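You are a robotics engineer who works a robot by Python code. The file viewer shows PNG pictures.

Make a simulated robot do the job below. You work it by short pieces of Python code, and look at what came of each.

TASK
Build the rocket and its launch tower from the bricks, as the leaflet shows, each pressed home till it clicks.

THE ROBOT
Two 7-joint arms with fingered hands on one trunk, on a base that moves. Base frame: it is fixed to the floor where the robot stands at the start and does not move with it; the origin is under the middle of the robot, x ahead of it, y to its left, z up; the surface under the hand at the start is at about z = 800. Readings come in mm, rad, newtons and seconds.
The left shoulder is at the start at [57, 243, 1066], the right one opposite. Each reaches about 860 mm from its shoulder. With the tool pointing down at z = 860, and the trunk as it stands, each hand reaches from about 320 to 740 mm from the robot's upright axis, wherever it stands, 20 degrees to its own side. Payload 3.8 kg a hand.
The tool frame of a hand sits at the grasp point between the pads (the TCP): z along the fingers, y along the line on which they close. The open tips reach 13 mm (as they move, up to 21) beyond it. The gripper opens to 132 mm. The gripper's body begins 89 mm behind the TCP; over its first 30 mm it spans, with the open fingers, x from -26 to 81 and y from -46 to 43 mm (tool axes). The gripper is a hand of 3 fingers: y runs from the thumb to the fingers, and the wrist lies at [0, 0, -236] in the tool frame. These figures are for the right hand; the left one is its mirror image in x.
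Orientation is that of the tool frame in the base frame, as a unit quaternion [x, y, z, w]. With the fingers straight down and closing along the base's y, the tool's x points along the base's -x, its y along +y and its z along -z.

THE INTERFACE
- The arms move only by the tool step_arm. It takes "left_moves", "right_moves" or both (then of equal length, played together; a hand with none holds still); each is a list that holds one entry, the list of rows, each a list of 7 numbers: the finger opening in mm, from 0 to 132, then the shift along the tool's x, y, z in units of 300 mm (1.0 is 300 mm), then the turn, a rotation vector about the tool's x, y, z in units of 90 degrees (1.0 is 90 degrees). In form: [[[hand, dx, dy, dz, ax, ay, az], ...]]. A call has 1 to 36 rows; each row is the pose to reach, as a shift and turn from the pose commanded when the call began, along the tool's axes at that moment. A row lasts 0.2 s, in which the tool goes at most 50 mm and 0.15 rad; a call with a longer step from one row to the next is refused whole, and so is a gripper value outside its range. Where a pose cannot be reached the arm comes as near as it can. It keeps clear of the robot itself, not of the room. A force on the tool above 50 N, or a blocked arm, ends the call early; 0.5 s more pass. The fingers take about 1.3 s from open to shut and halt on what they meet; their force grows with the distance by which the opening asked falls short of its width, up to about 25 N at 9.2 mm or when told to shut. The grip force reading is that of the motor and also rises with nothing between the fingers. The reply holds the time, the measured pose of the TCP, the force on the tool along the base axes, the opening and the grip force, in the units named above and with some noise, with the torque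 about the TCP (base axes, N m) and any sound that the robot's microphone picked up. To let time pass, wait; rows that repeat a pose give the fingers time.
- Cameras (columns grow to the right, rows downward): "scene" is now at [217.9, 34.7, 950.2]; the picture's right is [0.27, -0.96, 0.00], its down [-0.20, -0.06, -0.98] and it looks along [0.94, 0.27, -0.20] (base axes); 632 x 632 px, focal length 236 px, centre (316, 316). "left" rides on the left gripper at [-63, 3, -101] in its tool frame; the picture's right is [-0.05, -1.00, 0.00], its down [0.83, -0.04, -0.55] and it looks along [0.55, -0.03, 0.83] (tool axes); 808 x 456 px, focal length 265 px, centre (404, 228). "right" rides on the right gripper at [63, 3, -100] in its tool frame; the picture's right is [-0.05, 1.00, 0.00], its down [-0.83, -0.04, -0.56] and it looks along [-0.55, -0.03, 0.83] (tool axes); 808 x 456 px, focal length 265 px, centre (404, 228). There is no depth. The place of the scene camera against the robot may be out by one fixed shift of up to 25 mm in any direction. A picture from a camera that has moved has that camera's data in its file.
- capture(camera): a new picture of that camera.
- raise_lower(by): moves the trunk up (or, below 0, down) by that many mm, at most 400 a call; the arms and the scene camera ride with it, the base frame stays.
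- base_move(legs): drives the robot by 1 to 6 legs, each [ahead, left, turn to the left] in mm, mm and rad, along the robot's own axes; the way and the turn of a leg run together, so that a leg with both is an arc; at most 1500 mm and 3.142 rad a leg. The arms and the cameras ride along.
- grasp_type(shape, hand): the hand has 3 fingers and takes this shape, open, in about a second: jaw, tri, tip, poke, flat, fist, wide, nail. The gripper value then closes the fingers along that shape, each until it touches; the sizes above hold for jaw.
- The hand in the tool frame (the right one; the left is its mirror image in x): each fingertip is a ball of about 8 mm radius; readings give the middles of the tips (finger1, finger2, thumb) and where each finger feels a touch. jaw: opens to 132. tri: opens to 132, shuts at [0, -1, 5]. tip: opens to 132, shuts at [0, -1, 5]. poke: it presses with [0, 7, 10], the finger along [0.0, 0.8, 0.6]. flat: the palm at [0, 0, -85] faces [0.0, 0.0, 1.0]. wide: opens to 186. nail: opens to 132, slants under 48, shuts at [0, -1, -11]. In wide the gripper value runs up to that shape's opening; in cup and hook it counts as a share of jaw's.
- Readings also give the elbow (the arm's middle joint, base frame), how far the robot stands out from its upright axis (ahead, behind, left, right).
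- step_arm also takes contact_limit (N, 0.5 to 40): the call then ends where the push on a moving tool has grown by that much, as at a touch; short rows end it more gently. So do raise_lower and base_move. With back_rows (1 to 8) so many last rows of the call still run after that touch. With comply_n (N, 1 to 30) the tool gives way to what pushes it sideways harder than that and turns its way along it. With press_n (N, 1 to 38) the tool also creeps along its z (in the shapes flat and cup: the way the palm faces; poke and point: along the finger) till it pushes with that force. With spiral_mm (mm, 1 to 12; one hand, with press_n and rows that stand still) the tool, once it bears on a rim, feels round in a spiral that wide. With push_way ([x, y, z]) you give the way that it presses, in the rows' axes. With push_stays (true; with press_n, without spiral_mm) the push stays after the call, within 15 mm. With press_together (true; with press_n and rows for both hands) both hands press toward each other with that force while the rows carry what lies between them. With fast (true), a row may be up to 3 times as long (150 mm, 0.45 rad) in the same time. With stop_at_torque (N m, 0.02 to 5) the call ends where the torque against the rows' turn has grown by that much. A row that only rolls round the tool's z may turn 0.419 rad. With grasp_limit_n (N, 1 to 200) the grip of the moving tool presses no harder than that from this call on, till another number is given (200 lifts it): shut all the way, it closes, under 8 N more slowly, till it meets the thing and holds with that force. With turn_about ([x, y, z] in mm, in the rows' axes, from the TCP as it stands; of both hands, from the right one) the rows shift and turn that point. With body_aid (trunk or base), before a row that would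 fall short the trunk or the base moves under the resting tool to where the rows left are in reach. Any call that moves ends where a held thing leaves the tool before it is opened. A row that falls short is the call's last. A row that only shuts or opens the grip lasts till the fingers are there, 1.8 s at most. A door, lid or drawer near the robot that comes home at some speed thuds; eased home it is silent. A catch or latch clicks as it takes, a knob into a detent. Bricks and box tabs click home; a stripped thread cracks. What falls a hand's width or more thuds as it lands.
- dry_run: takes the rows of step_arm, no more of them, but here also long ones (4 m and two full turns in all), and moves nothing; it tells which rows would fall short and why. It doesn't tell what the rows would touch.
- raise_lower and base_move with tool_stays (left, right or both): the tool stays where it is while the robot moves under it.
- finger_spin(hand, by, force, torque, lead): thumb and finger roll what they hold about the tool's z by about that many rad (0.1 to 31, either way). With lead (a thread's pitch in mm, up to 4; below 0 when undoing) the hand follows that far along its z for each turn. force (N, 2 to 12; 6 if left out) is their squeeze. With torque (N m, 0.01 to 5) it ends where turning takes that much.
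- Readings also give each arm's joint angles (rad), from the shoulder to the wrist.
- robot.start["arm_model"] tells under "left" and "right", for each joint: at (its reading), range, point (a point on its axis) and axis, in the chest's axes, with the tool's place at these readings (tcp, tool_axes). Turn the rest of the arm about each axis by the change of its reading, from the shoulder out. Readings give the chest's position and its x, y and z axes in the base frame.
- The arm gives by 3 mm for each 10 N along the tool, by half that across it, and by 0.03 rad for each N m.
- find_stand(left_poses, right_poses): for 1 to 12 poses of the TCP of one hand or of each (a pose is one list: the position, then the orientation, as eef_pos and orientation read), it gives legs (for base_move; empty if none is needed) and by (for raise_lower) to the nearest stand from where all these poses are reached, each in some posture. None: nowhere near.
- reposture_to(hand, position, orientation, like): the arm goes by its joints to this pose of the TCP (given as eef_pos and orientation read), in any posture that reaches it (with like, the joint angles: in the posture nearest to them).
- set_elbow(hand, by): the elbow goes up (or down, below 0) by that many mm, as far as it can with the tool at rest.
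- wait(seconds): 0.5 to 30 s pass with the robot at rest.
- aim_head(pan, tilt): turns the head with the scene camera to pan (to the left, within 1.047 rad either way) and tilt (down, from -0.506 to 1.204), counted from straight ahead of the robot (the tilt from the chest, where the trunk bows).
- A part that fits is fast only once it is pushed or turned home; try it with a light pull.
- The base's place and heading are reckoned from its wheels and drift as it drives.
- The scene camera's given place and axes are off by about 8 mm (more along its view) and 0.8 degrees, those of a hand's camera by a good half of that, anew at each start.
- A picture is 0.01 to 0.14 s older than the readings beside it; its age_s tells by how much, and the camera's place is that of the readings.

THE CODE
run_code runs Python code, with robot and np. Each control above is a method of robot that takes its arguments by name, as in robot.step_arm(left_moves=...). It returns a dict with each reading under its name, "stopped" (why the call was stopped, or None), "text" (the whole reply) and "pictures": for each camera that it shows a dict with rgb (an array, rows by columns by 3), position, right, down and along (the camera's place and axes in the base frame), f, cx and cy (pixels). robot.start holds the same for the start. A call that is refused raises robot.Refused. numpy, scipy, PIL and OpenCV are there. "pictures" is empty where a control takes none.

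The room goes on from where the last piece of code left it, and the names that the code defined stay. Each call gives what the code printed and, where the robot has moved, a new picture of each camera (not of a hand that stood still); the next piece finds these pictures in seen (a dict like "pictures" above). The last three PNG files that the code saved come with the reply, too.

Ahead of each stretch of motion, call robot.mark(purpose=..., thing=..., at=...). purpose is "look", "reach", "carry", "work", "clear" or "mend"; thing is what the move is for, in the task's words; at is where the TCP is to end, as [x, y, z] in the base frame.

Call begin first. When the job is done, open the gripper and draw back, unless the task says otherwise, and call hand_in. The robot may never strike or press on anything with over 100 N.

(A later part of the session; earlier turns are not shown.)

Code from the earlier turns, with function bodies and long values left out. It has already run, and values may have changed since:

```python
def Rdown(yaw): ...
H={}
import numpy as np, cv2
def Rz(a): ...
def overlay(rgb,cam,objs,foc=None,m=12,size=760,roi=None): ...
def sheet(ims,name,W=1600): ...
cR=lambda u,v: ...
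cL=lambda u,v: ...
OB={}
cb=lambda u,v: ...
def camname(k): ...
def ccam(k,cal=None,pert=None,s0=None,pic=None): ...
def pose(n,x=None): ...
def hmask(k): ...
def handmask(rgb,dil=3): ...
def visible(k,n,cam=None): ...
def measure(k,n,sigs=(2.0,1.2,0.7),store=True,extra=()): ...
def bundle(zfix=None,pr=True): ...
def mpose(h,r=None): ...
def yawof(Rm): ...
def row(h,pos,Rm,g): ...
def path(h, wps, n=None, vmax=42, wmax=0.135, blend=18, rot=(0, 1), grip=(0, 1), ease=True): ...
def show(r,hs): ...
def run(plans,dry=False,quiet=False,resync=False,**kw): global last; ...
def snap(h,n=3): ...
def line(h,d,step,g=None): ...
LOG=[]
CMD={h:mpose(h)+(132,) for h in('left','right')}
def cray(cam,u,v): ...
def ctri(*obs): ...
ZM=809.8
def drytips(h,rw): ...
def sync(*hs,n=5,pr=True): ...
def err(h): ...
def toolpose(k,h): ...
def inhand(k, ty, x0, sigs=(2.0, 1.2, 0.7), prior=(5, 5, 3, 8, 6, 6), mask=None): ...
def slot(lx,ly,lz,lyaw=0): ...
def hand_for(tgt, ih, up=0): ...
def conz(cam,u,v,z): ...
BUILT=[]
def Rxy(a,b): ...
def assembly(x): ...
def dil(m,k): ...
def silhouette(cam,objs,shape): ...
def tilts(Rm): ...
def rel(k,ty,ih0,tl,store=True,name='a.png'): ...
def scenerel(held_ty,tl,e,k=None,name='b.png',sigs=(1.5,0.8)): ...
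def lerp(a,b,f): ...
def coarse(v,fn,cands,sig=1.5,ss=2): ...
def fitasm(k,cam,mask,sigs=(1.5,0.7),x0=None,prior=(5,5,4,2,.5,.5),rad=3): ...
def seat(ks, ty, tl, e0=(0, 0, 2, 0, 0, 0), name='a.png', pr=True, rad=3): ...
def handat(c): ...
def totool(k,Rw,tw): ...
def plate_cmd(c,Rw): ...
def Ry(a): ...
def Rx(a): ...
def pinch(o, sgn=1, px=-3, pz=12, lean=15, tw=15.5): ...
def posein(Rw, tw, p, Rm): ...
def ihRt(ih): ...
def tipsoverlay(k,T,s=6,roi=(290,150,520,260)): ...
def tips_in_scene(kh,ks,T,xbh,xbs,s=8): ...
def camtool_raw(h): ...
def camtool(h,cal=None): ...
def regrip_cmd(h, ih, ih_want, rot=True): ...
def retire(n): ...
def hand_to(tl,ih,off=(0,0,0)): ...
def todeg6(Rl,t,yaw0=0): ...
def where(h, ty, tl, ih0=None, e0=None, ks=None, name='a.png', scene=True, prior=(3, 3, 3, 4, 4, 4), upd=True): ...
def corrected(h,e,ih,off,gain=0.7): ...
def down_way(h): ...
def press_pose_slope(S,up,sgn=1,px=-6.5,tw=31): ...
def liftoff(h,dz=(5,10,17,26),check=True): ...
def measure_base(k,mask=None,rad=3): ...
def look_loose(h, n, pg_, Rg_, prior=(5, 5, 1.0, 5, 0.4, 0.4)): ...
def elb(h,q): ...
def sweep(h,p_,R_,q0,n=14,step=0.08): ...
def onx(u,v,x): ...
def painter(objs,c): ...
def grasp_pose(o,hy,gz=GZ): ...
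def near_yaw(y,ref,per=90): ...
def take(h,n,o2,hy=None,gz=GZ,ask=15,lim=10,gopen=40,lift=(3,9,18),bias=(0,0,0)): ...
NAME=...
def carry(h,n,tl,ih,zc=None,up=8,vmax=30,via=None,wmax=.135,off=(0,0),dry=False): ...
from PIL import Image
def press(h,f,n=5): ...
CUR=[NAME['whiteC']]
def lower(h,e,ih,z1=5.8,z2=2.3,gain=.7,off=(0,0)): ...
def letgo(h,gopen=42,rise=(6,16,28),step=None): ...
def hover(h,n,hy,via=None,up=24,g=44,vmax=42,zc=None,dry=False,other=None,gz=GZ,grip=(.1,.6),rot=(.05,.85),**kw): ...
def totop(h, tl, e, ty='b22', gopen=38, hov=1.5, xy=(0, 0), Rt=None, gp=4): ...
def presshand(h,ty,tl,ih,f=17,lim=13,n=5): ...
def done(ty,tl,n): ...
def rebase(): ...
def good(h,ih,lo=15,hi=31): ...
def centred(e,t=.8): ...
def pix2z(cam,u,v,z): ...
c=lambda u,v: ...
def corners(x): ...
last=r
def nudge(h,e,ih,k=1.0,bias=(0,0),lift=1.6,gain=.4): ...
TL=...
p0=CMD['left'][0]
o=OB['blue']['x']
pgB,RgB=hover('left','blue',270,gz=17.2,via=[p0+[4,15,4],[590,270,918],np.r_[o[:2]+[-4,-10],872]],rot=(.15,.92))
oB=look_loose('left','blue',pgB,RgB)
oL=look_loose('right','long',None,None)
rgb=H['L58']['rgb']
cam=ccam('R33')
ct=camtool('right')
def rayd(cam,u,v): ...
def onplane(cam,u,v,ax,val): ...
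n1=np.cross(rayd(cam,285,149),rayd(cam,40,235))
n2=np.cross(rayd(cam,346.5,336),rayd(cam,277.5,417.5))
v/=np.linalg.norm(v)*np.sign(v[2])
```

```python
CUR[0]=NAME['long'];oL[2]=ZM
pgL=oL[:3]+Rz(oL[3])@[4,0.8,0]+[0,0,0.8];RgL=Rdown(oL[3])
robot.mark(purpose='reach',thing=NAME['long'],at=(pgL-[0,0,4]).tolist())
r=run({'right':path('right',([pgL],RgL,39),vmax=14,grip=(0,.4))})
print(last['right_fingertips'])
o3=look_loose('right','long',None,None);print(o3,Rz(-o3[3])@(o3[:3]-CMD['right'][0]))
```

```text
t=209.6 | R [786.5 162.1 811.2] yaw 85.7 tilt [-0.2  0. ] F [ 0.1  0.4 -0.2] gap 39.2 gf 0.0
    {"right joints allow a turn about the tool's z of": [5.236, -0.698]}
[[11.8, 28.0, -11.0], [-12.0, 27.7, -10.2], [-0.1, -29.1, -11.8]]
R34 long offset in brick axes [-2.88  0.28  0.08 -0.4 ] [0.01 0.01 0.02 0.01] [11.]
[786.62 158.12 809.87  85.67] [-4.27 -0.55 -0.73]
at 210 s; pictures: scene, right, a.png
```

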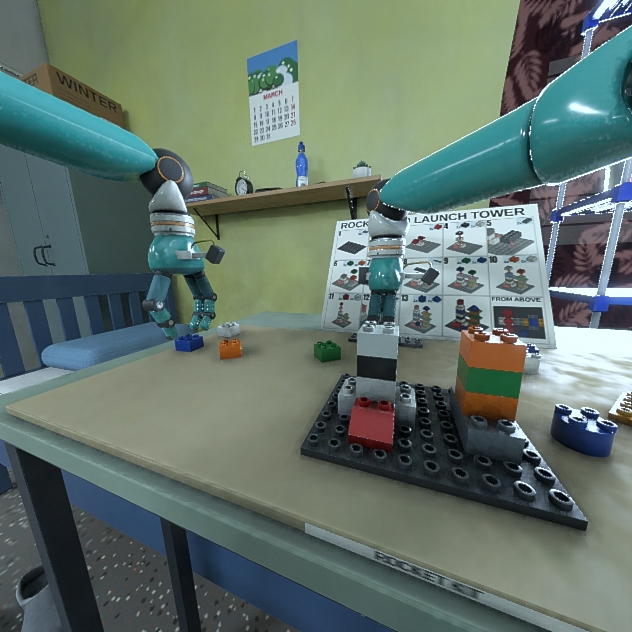

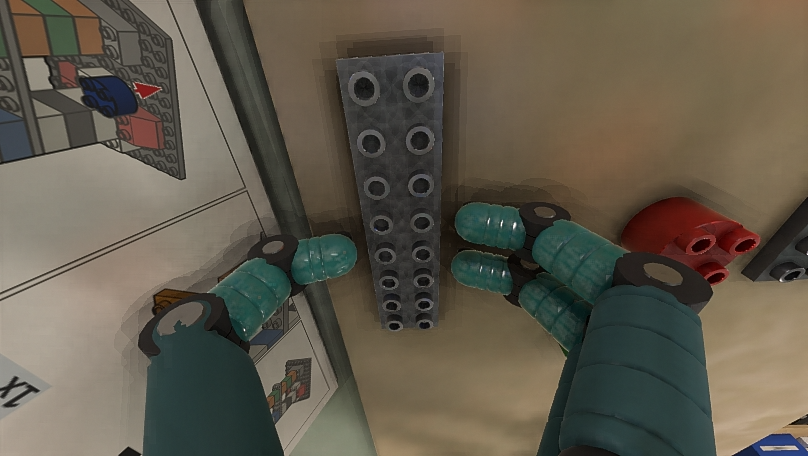

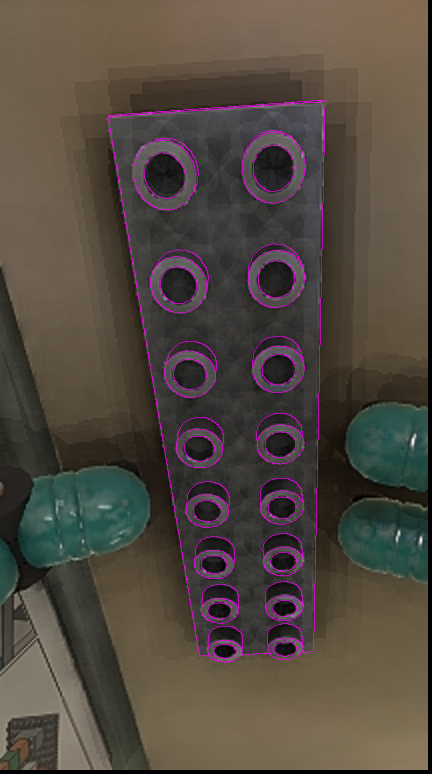

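```python
p0,R0,g=CMD['right']
r=run({'right':[(p0-[0,0,2],R0,39)]*3},press_n=3);sync('right');print(last['right_fingertips'])
p0,R0,g=CMD['right']
if last['right_ft_force'][2]>1.5:
    r=run({'right':[(p0,R0,10)]*2},press_n=3,grasp_limit_n=5);sync('right');print(last['right_fingertips'])
k=snap('right');ih0=posein(Rz(o3[3]),o3[:3],*mpose('right'));IH,sd,rs,sc=inhand(k,'p28',ih0,sigs=(2.5,1.5,.7),prior=(3,3,3,6,6,3));print(ih0,IH,sd,rs)
sheet([overlay(H[k]['rgb'],*sc[:2],m=70,size=900)],'a.png')
```

```text
t=210.6 | R [785.7 161.8 806.8] yaw 85.7 tilt [-0.2  0.2] F [-0.8 -0.2  1.7] gap 39.2 gf 0.0
    {'left_mean force': [0.17, 0.13, 0.17], 'right_mean force': [0.11, 0.06, 1.15], 'right_touch': [[12.7, 23.3, -3.5], [-9.8, 23.5, -3.4], None], "right joints allow a turn about the tool's z of": [5.236, -0.698]}
sync right shift [ 0.56 -0.19 -1.34] [-3.6 -2.3 -0.7] | meas-cmd [-0.56  0.19  1.34] [3.6 2.3 0.7]
[[12.7, 27.3, -10.7], [-12.0, 27.7, -10.2], [-0.1, -29.1, -11.8]]
t=211.6 | R [785.8 161.8 806.3] yaw 85.7 tilt [-0.2  0.2] F [0.9 0.1 2.2] gap 27.6 gf 5.2
    {'left_mean force': [0.0, 0.05, -0.35], 'right_mean force': [-0.54, -0.11, 1.85], 'right_touch': [[11.4, 15.7, -6.8], [-12.5, 14.4, -9.4], [0.1, -16.5, -9.1]], "right joints allow a turn about the tool's z of": [5.236, -0.698]}
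sync right shift [ 0.52  0.16 -0.66] [-3.3 -2.5 -1.1] | meas-cmd [-0.52 -0.16  0.66] [3.3 2.5 1.1]
[[12.2, 20.3, -10.9], [-12.3, 20.8, -11.1], [-0.2, -24.3, -13.1]]
[-3.6  -1.08  3.58 -0.03 -0.17  0.16] [-4.18 -1.41  4.4  -0.03 -0.4   0.13] [0.01 0.01 0.02 0.01 0.06 0.02] [11.1]
at 212 s; pictures: scene, right, a.png
```

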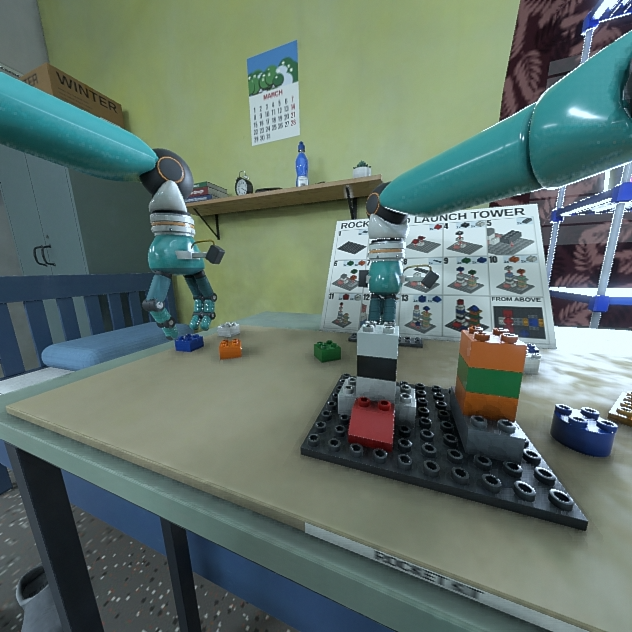

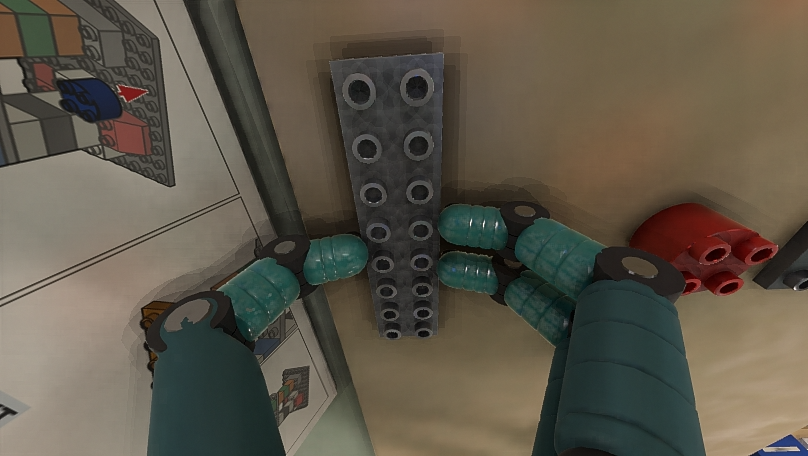

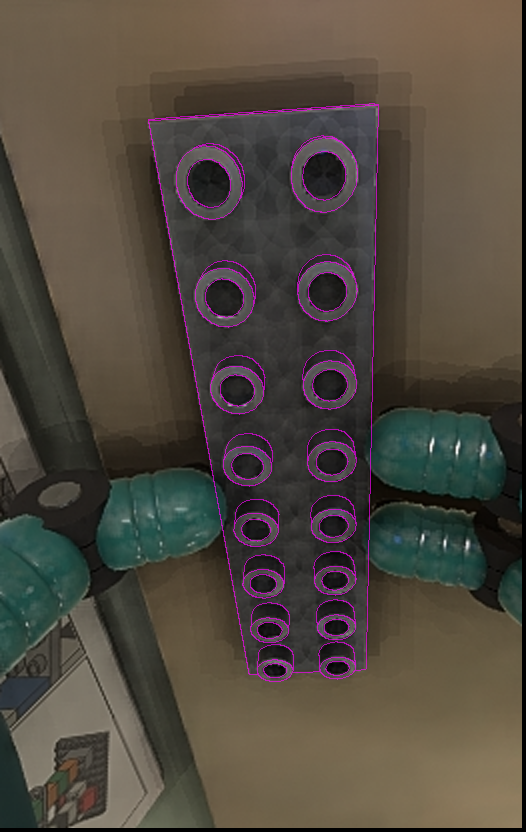

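```python
p0,R0,g=CMD['right'];retire('long')
robot.mark(purpose='carry',thing=NAME['long'],at=(p0+[0,0,22]).tolist())
r=run({'right':[(p0+[0,0,z],R0,10) for z in (6,14,22)]});print(last['right_fingertips'])
k=snap('right');IH,sd,rs,sc=inhand(k,'p28',IH,sigs=(2.5,1.5,.7),prior=(3,3,3,6,6,6));print(IH,sd,rs)
sheet([overlay(H[k]['rgb'],*sc[:2],m=70,size=900)],'a.png')
```

```text
t=212.7 | R [786.6 161.4 827.3] yaw 85.7 tilt [-0.2  0.2] F [-0.5  0.4  0.4] gap 24.6 gf 5.1
    {'right_touch': [[12.6, 14.0, -4.5], [-9.8, 13.8, -3.4], [-4.4, -16.8, -4.4]], "right joints allow a turn about the tool's z of": [5.236, -0.698]}
[[12.0, 18.8, -11.3], [-12.4, 19.7, -11.3], [0.2, -22.6, -12.1]]
[-4.14 -1.45 -0.04 -0.51 -0.81  0.47] [0.02 0.02 0.02 0.01 0.07 0.03] [12.8]
at 213 s; pictures: scene, right, a.png
```

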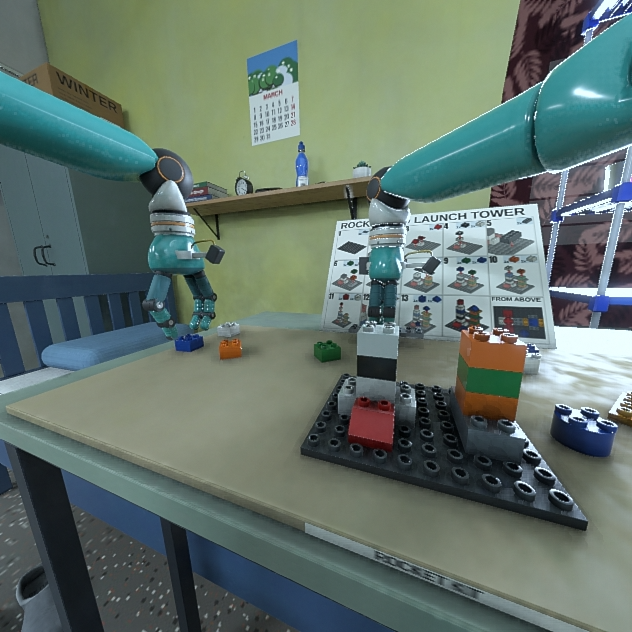

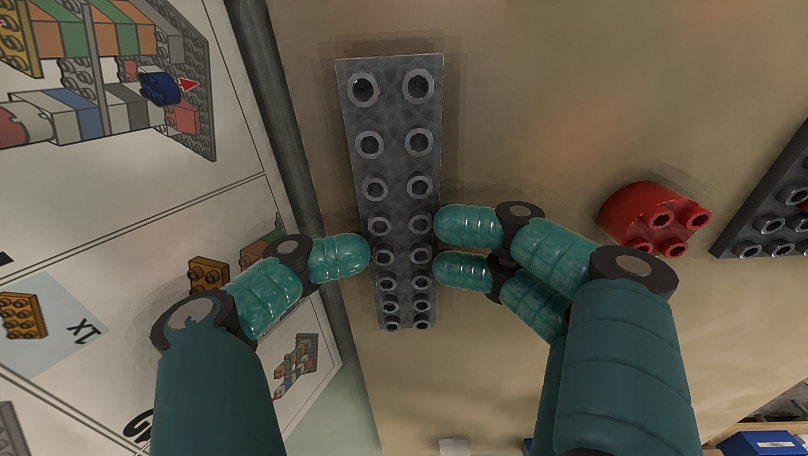

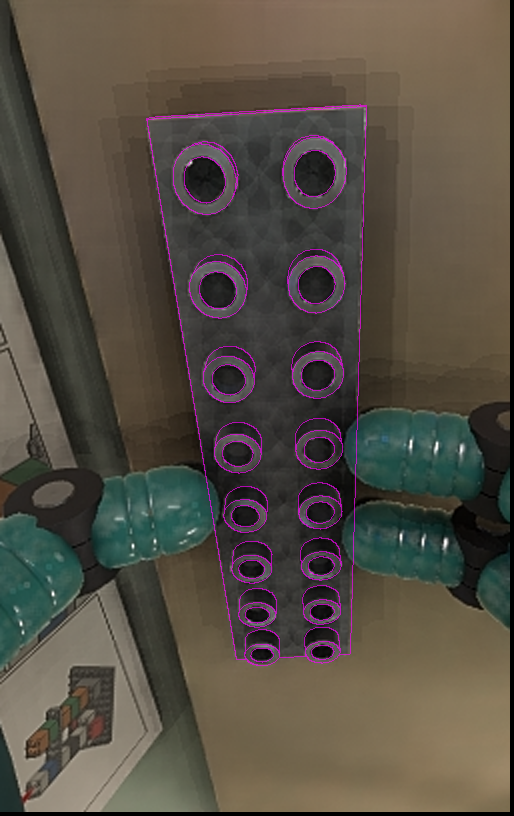

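```python
r=robot.wait(seconds=1.5);last=r;print(r['right_finger_gap'],r['right_grasp_force'],r.get('right_touch'),r['right_fingertips'])
k=snap('right');IH2,sd,rs,sc=inhand(k,'p28',IH,sigs=(2.5,1.5,.7),prior=(3,3,3,6,6,6));print(IH2,IH2-IH,rs)
```

```text
24.3 4.7 [[13.1, 14.6, -3.6], [-9.8, 14.1, -3.9], [-3.8, -17.3, -4.2]] [[12.0, 18.8, -11.3], [-12.4, 19.7, -11.3], [0.2, -22.6, -12.1]]
[-4.15 -1.46 -0.04 -0.5  -0.86  0.52] [-0.01 -0.01  0.    0.01 -0.05  0.05] [11.7]
at 214 s; pictures: scene
```

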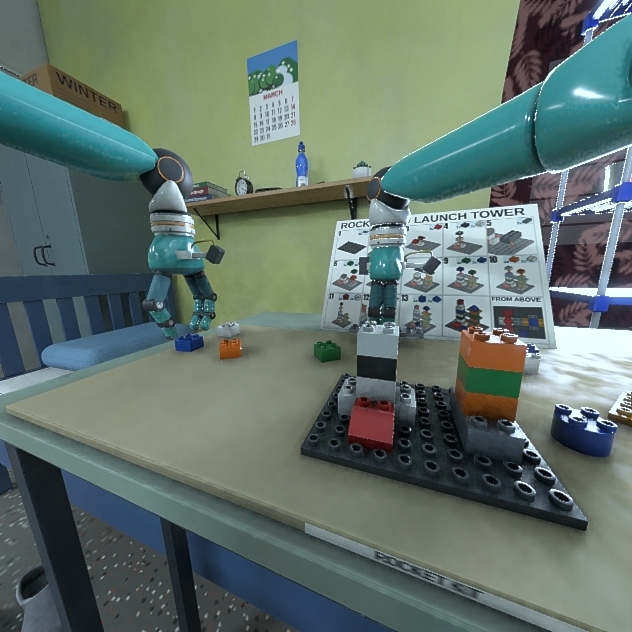

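```python
IH=IH2;TL=[0,-16,83.2,90]
r=carry('right','long',TL,IH,up=9,off=(0,0),vmax=24,via=[[775,160,852],[640,137,909],[556,126,911]])
print(err('right'))
e,IH=where('right','p28',TL,ih0=IH,prior=(1.5,1.5,1.5,3,3,3),upd=False)
```

```text
t=217.1 | R [549.9 124.2 901.5] yaw 86.2 tilt [-0.6  0.5] F [ 0.1  0.4 -0.3] gap 24.3 gf 5.4
    {'right_touch': [[14.3, 14.3, -4.2], [-9.5, 13.2, -4.4], [-3.2, -18.1, -3.5]], "right joints allow a turn about the tool's z of": [4.363, -1.571]}
(array([ 0.47, -1.12, -0.6 ]), array([-0., -0., -0.]))
   R38 base [552.4  135.25 809.88  -4.18   0.26   0.11] [12.]
   S56 base [551.72 137.1  809.95  -4.06   0.18   0.06] [24.1]
  start [-0.01  2.99  8.27  0.08 -0.15 -0.44] 
brick-seat [-0.09  2.92  8.36  0.09 -0.31 -0.09] +- [0.02 0.01 0.02 0.01 0.03 0.07] [23.6 46. ]
  inhand [-4.11 -1.63 -0.01 -0.24 -0.42  0.46]
at 217 s; pictures: scene, right, a.png
```

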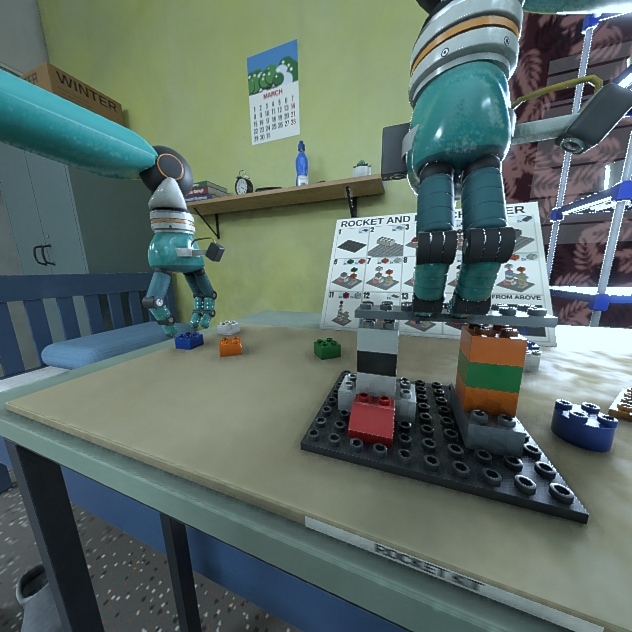

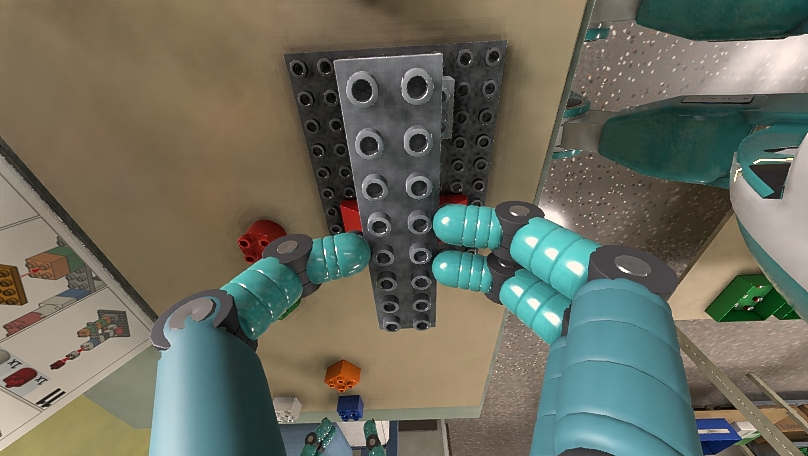

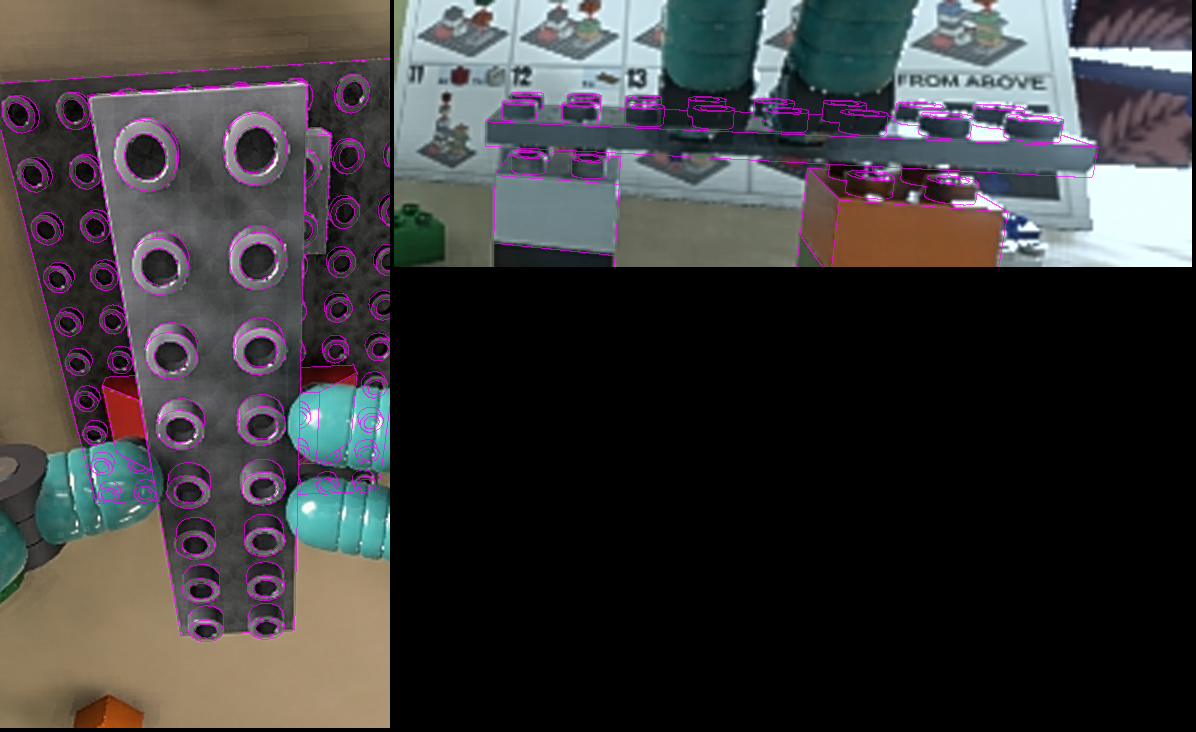

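```python
r=lower('right',e,IH,z1=6.5,z2=3.0,off=(0,0.4))
e,IH=where('right','p28',TL,ih0=IH,prior=(1.5,1.5,1.5,3,3,3),upd=False)
k=[x for x in H if x[0]=='S'][-1]
sheet([cv2.resize(H[k]['rgb'][290:380,340:580],None,fx=7,fy=7,interpolation=cv2.INTER_CUBIC)],'b.png',1700)
```

```text
t=218.0 | R [549.7 123.  896.7] yaw 86.2 tilt [-0.7  0.9] F [-0.5  0.5  0.9] gap 24.3 gf 5.2
    {'right_touch': [[14.3, 14.3, -3.9], [-10.0, 13.9, -3.7], [-4.0, -17.7, -3.9]], "right joints allow a turn about the tool's z of": [4.363, -1.571]}
   R39 base [551.89 134.56 810.31  -4.07   0.     0.12] [11.4]
   S57 base [551.68 137.64 809.86  -4.08   0.05   0.06] [22.8]
  start [-0.26  0.14  3.66 -0.06  0.2  -0.25] 
brick-seat [-0.38  0.08  3.74 -0.04  0.11  0.3 ] +- [0.02 0.01 0.02 0.01 0.03 0.07] [22.6 45.2]
  inhand [-4.26 -1.62  0.05 -0.27 -0.3   0.72]
at 218 s; pictures: scene, right, a.png, b.png
```

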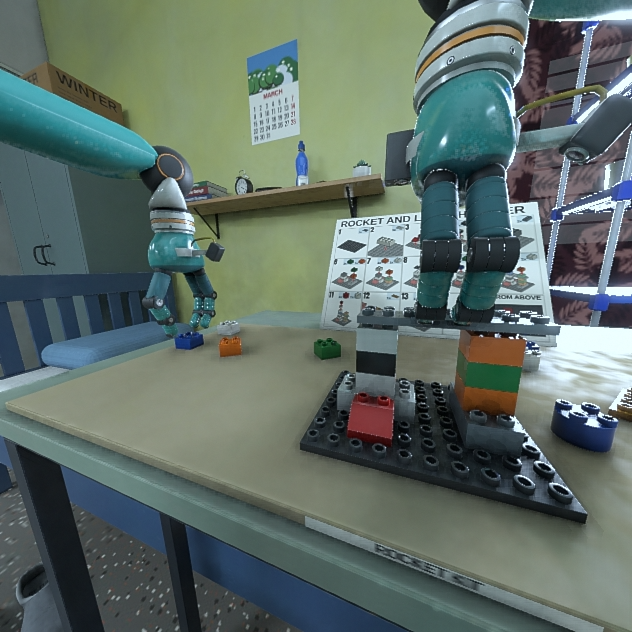

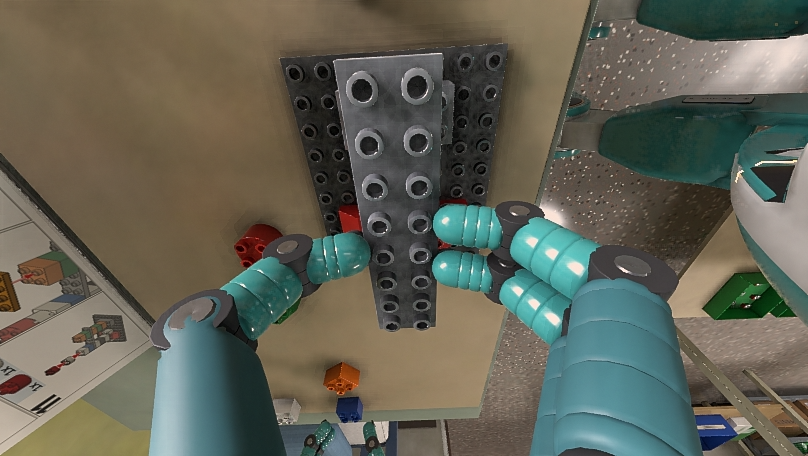

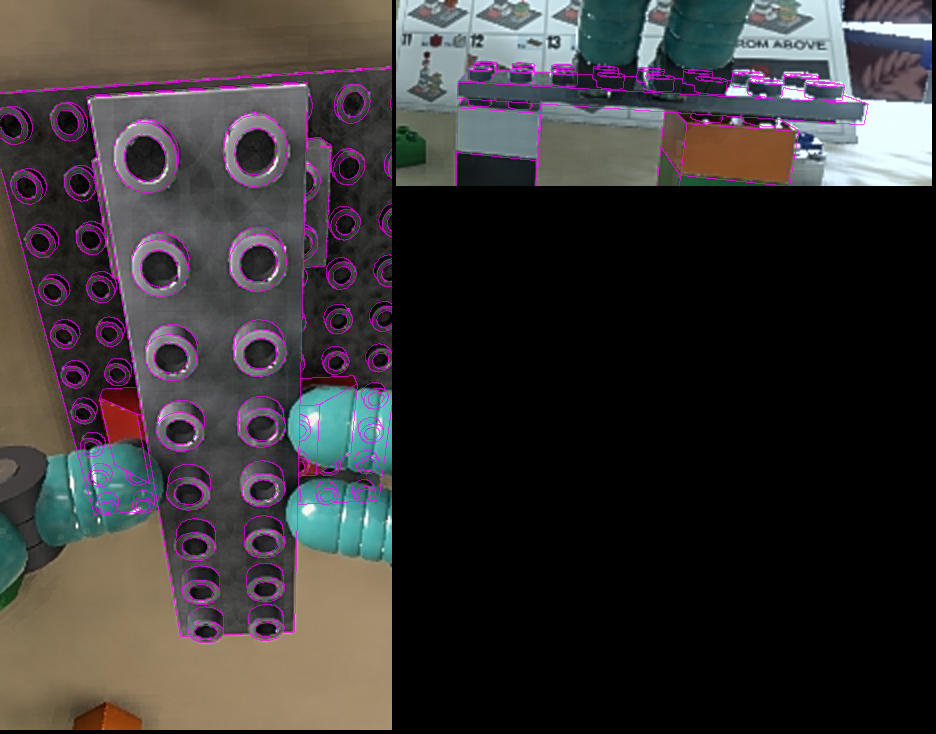

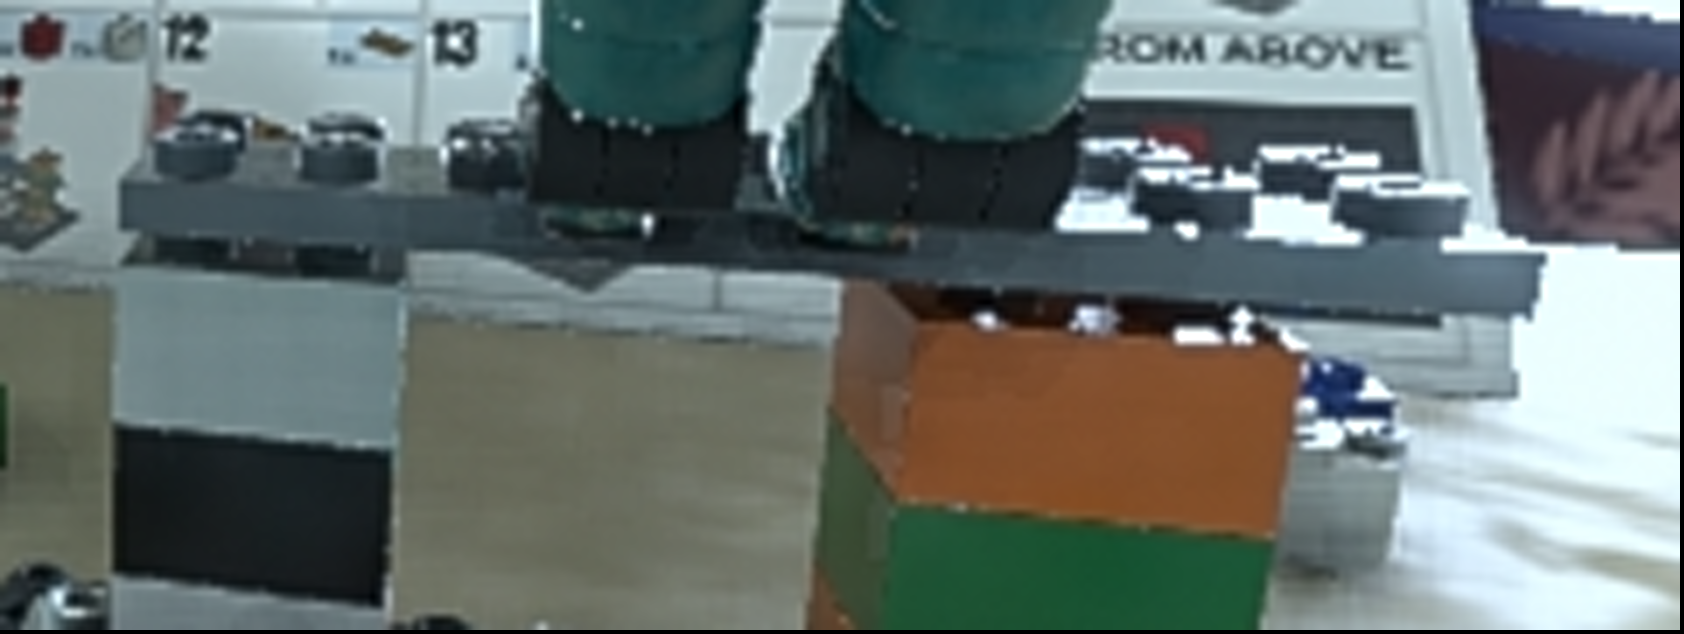

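```python
p0,R0,g=CMD['right']
S=slot(0,-8,83.2,90);q=S[:3]+[0,0,3.7+6.4+4.5+13];R1=Rdown(S[3])
robot.mark(purpose='work',thing=NAME['long'],at=q.tolist())
r=run({'right':[(p0-[0,0,1.0],R0,10),(p0-[0,0,1.0],R0,30),(p0+[0,0,1],R0,44),(p0+[0,0,14],R0,46),(q+[0,0,7],R1,46)]},grasp_limit_n=5)
r=robot.grasp_type(shape='jaw',hand='right');last=r
CMD['right']=(CMD['right'][0],CMD['right'][1],r['right_finger_gap']);sync('right')
r=run({'right':[(q+[0,0,7],R1,x) for x in (110,89,68,47,26)]+[(q+[0,0,5],R1,6),(q+[0,0,1.5],R1,4)]},grasp_limit_n=200)
e,_=where('right','p28',TL,e0=np.array([0,0,3.7,0,0,0.]),prior=(1.5,1.5,3,3,3,3),upd=False)
```

```text
t=219.8 | R [550.2 128.8 927.7] yaw 85.7 tilt [0.  0.2] F [-0.6 -1.1 -0.1] gap 42.7 gf 0.0
    {"right joints allow a turn about the tool's z of": [4.887, -1.571]}
sync right shift [ 0.02 -0.09 -0.04] [ 0.2 -0.4 -0.5] | meas-cmd [-0.82 -0.47 -0.05] [ 2.6  0.3 -1.8]
t=225.7 | R [549.7 129.7 921.1] yaw 85.9 tilt [0.  0.2] F [-0.1  0.2 -0.4] gap 8.5 gf 2.0
    {"right joints allow a turn about the tool's z of": [4.887, -1.571]}
   R40 base [552.64 134.56 809.69  -4.07   0.18   0.15] [13.]
   S58 base [551.47 137.71 810.01  -4.     0.09   0.06] [23.4]
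  start [0.  0.  3.7 0.  0.  0. ] 
brick-seat [-0.25  0.26  3.6  -0.16 -0.05 -0.01] +- [0.02 0.01 0.02 0.02 0.03 0.09] [24.1 42.8]
  inhand [ -9.67  -0.92 -24.55  -0.01   0.23  -0.02]
at 226 s; pictures: scene, right, a.png
```

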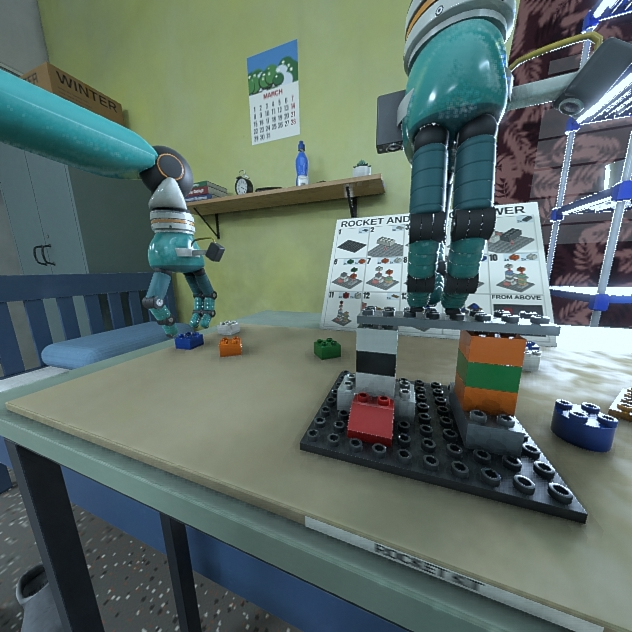

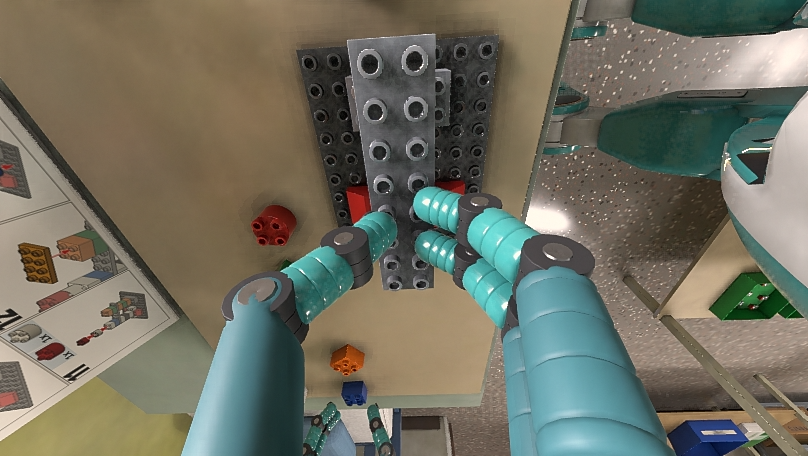

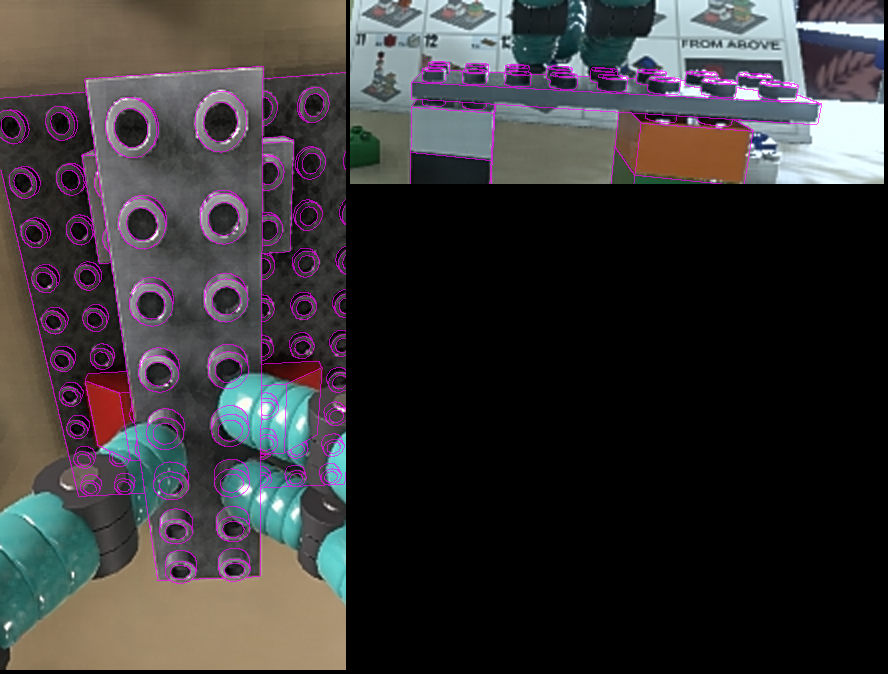

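```python
print(last['right_fingertips'])
p0,R0,g=CMD['right'];d=Rz(OB['base']['x'][3])@[0.4,-1.0,0]
r=run({'right':[(p0+d,R0,4)]*7},press_n=28,push_way=down_way('right'));sync('right');print(last['right_fingertips'])
e,_=where('right','p28',TL,e0=np.array([0,0,1,0,0,0.]),prior=(1.5,1.5,3,3,3,3),upd=False)
```

```text
[[12.5, 11.3, 5.5], [-11.5, 11.7, 5.4], [0.2, -12.3, 3.6]]
t=227.6 | R [548.6 128.3 915. ] yaw 85.8 tilt [0.3 0.4] F [-4.3 -2.8 28.3] gap 2.5 gf 0.0
    {'left_mean force': [0.19, -0.05, -0.16], 'right_mean force': [-4.36, -1.25, 22.97], 'right_touch': [[15.2, 2.4, 11.2], [-13.3, 2.9, 12.7], [0.2, -6.0, 10.9]], "right joints allow a turn about the tool's z of": [4.363, -1.571], 'heard': 'click'}
sync right shift [  2.7   -0.46 -13.33] [-6.8  4.8  0.6] | meas-cmd [-2.7   0.46 13.33] [ 6.8 -4.8 -0.6]
[[11.6, 5.5, 3.3], [-11.6, 4.8, 3.0], [-0.7, -5.7, 2.3]]
   R41 base [553.36 136.45 809.55  -4.03   0.01   0.21] [13.5]
   S59 base [551.84 137.68 809.85  -4.     0.1    0.12] [23.2]
  start [0. 0. 1. 0. 0. 0.] 
brick-seat [-0.29 -0.08  0.03 -0.16 -0.02  0.41] +- [0.02 0.01 0.02 0.02 0.03 0.09] [23.9 39. ]
  inhand [ -9.89  -2.78 -21.14  -0.05   0.8    0.45]
at 228 s; pictures: scene, right, a.png
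```

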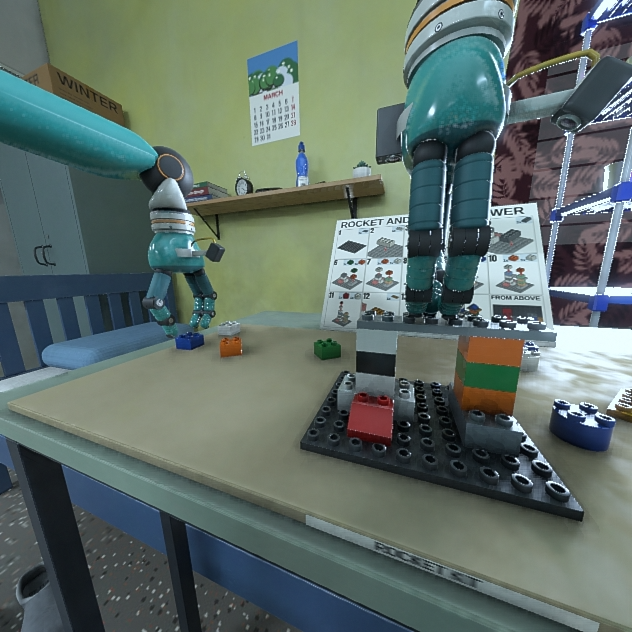

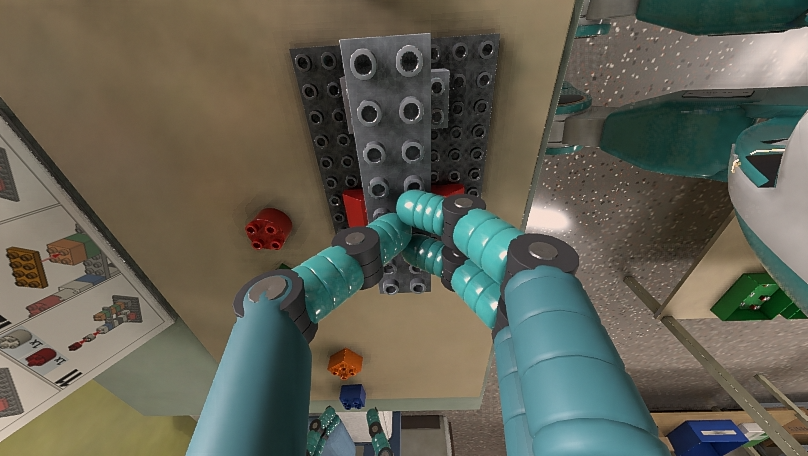

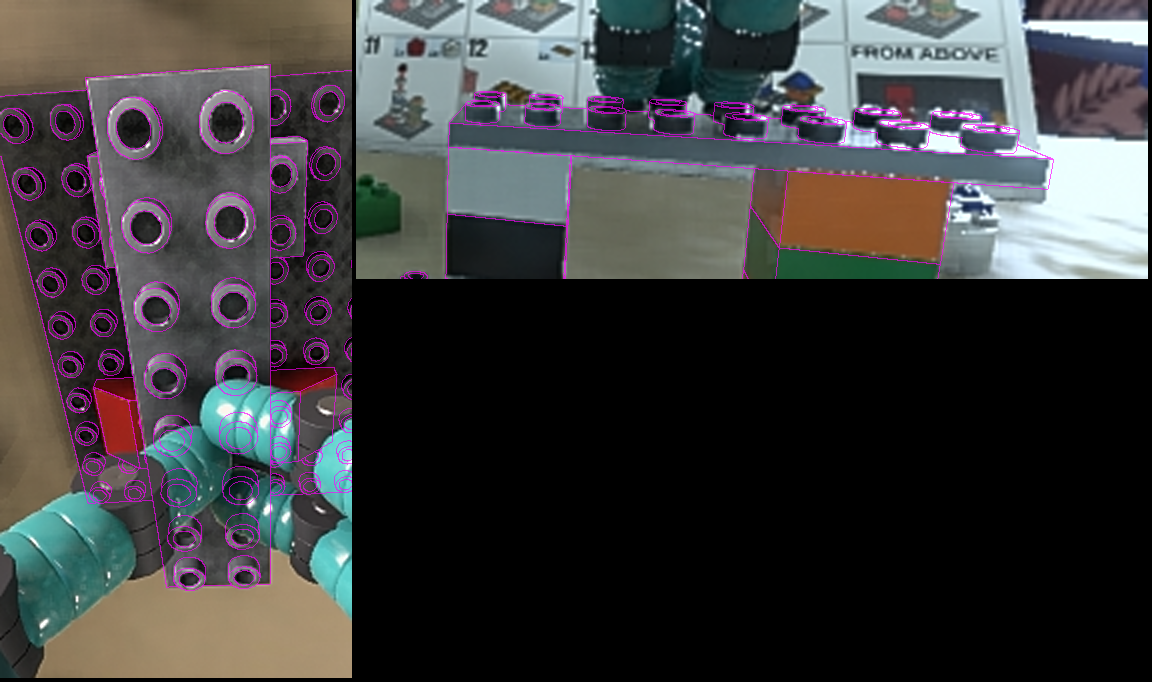

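```python
print([l for l in LOG[-1].split('\n') if 'heard' in l or 'click' in l])
done('p28',TL,'long')
p0,R0,g=CMD['right'];d=np.array([-1.2,0,0])
robot.mark(purpose='clear',thing=NAME['long'],at=(p0+[0,0,26]).tolist())
r=run({'right':[(p0+d*f+[0,0,z],R0,g) for z,f in ((6,.5),(12,1),(18,1),(26,1))]});sync('right');rebase()
```

```text
['heard: click']
t=228.9 | R [550.6 129.  928.4] yaw 85.7 tilt [0.1 0.1] F [-0.7 -0.7  0.1] gap 4.3 gf 0.1
    {"right joints allow a turn about the tool's z of": [4.887, -1.571]}
sync right shift [ 0.18 -0.16 -0.02] [-0.4 -1.1 -0.6] | meas-cmd [0.32 1.32 0.75] [ 1.7 -0.7 -1.4]
S60 base [547.84 137.64 807.59  -5.15   0.29  -0.04] [31.4]
at 229 s; pictures: scene, right
```

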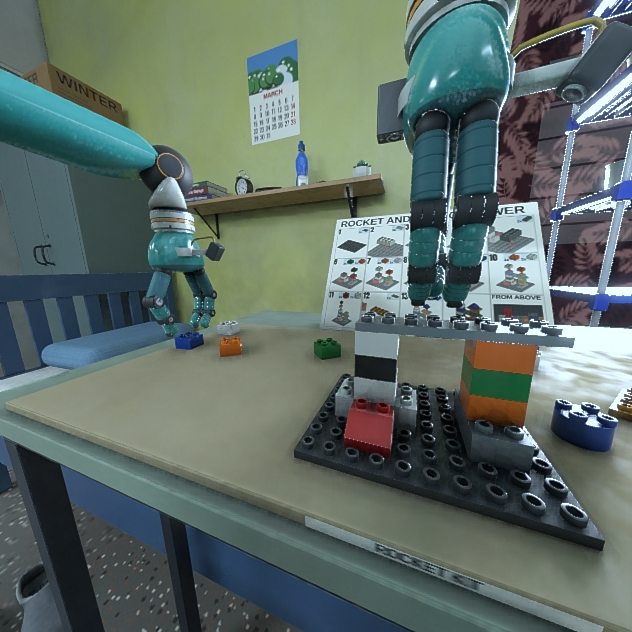

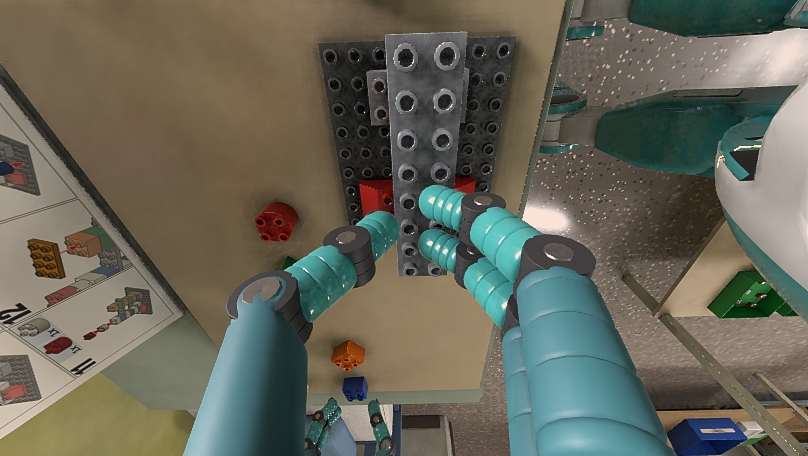

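```python
kS=[x for x in H if x[0]=='S'][-1];kR=snap('right')
def findbase(k,c,rad=8,step=2):
    cam=ccam(k);m=dil(handmask(H[k]['rgb']),8);v=dict(rgb=H[k]['rgb'],mask=m);n=1+len(BUILT)
    fn=lambda x:[(cam,assembly(x),list(range(n)))]
    g=np.arange(-rad,rad+.1,step);x0,_=coarse(v,fn,[np.r_[c,0,0]+[a,b,0,0,0,0] for a in g for b in g],sig=2)
    xb,sd,rs=fitasm(k,cam,m,x0=x0,rad=1,sigs=(2.5,1.5,.7));print(k,x0,xb,rs);return xb
xr=findbase(kR,[541,135,ZM,-4.2]);xs=findbase(kS,[xr[0],xr[1]+1.5,ZM,xr[3]],rad=4,step=1)
sheet([overlay(H[k]['rgb'],ccam(k),assembly(x),m=15,size=800) for k,x in((kR,xr),(kS,xs))],'a.png',1700)
```

```text
R42 [539.  135.  809.8  -4.2   0.    0. ] [540.7  134.3  808.98  -5.97  -0.03  -0.08] [17.4]
S60 [540.7  137.8  809.8   -5.97   0.     0.  ] [540.84 137.56 809.98  -5.83   0.07   0.04] [26.4]
at 229 s; pictures: a.png
```

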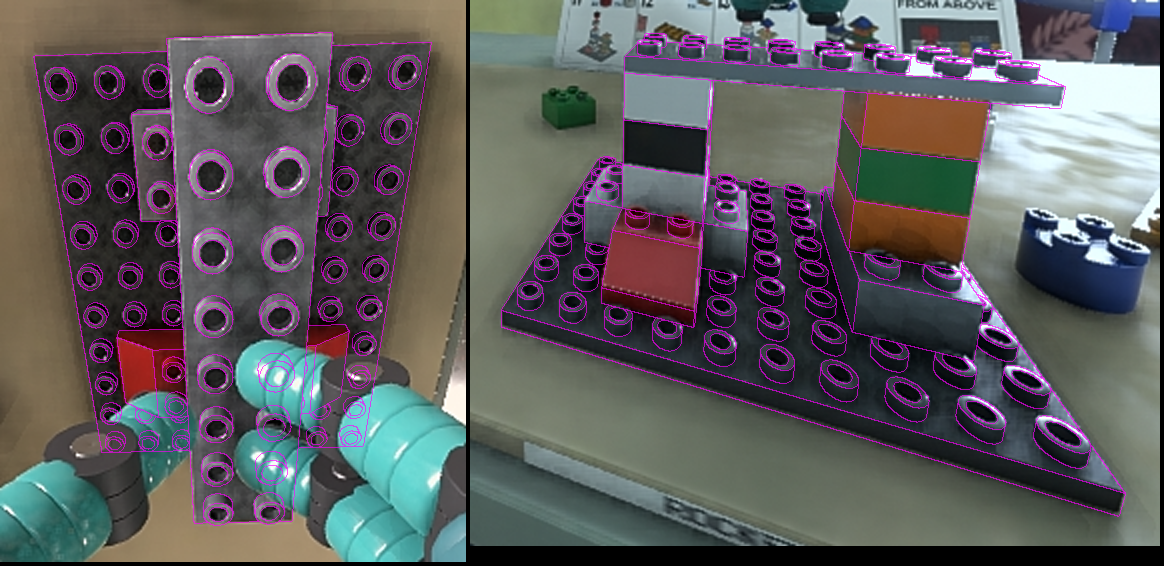

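```python
OB['base']['x'][[0,1,3]]=xs[[0,1,3]]
p0=CMD['right'][0];o=OB['green2']['x']
pg,Rg=hover('right','green2',41,via=[p0+[15,10,3],[625,190,925],np.r_[o[:2]+[-6,-6],874]])
o2=look_loose('right','green2',pg,Rg);print(o2)
```

```text
t=231.2 | R [685.2 244.3 849.1] yaw 41.5 tilt [-0.1 -0. ] F [-0.8 -0.2 -0.2] gap 43.0 gf 0.1
    {"right joints allow a turn about the tool's z of": [4.014, -1.92]}
R43 green2 offset in brick axes [ 1.76 -1.16  0.53 -3.71] [0.06 0.02 0.09 0.08] [8.3]
[687.76 244.05 810.32  37.66]
at 231 s; pictures: scene, right, a.png
```

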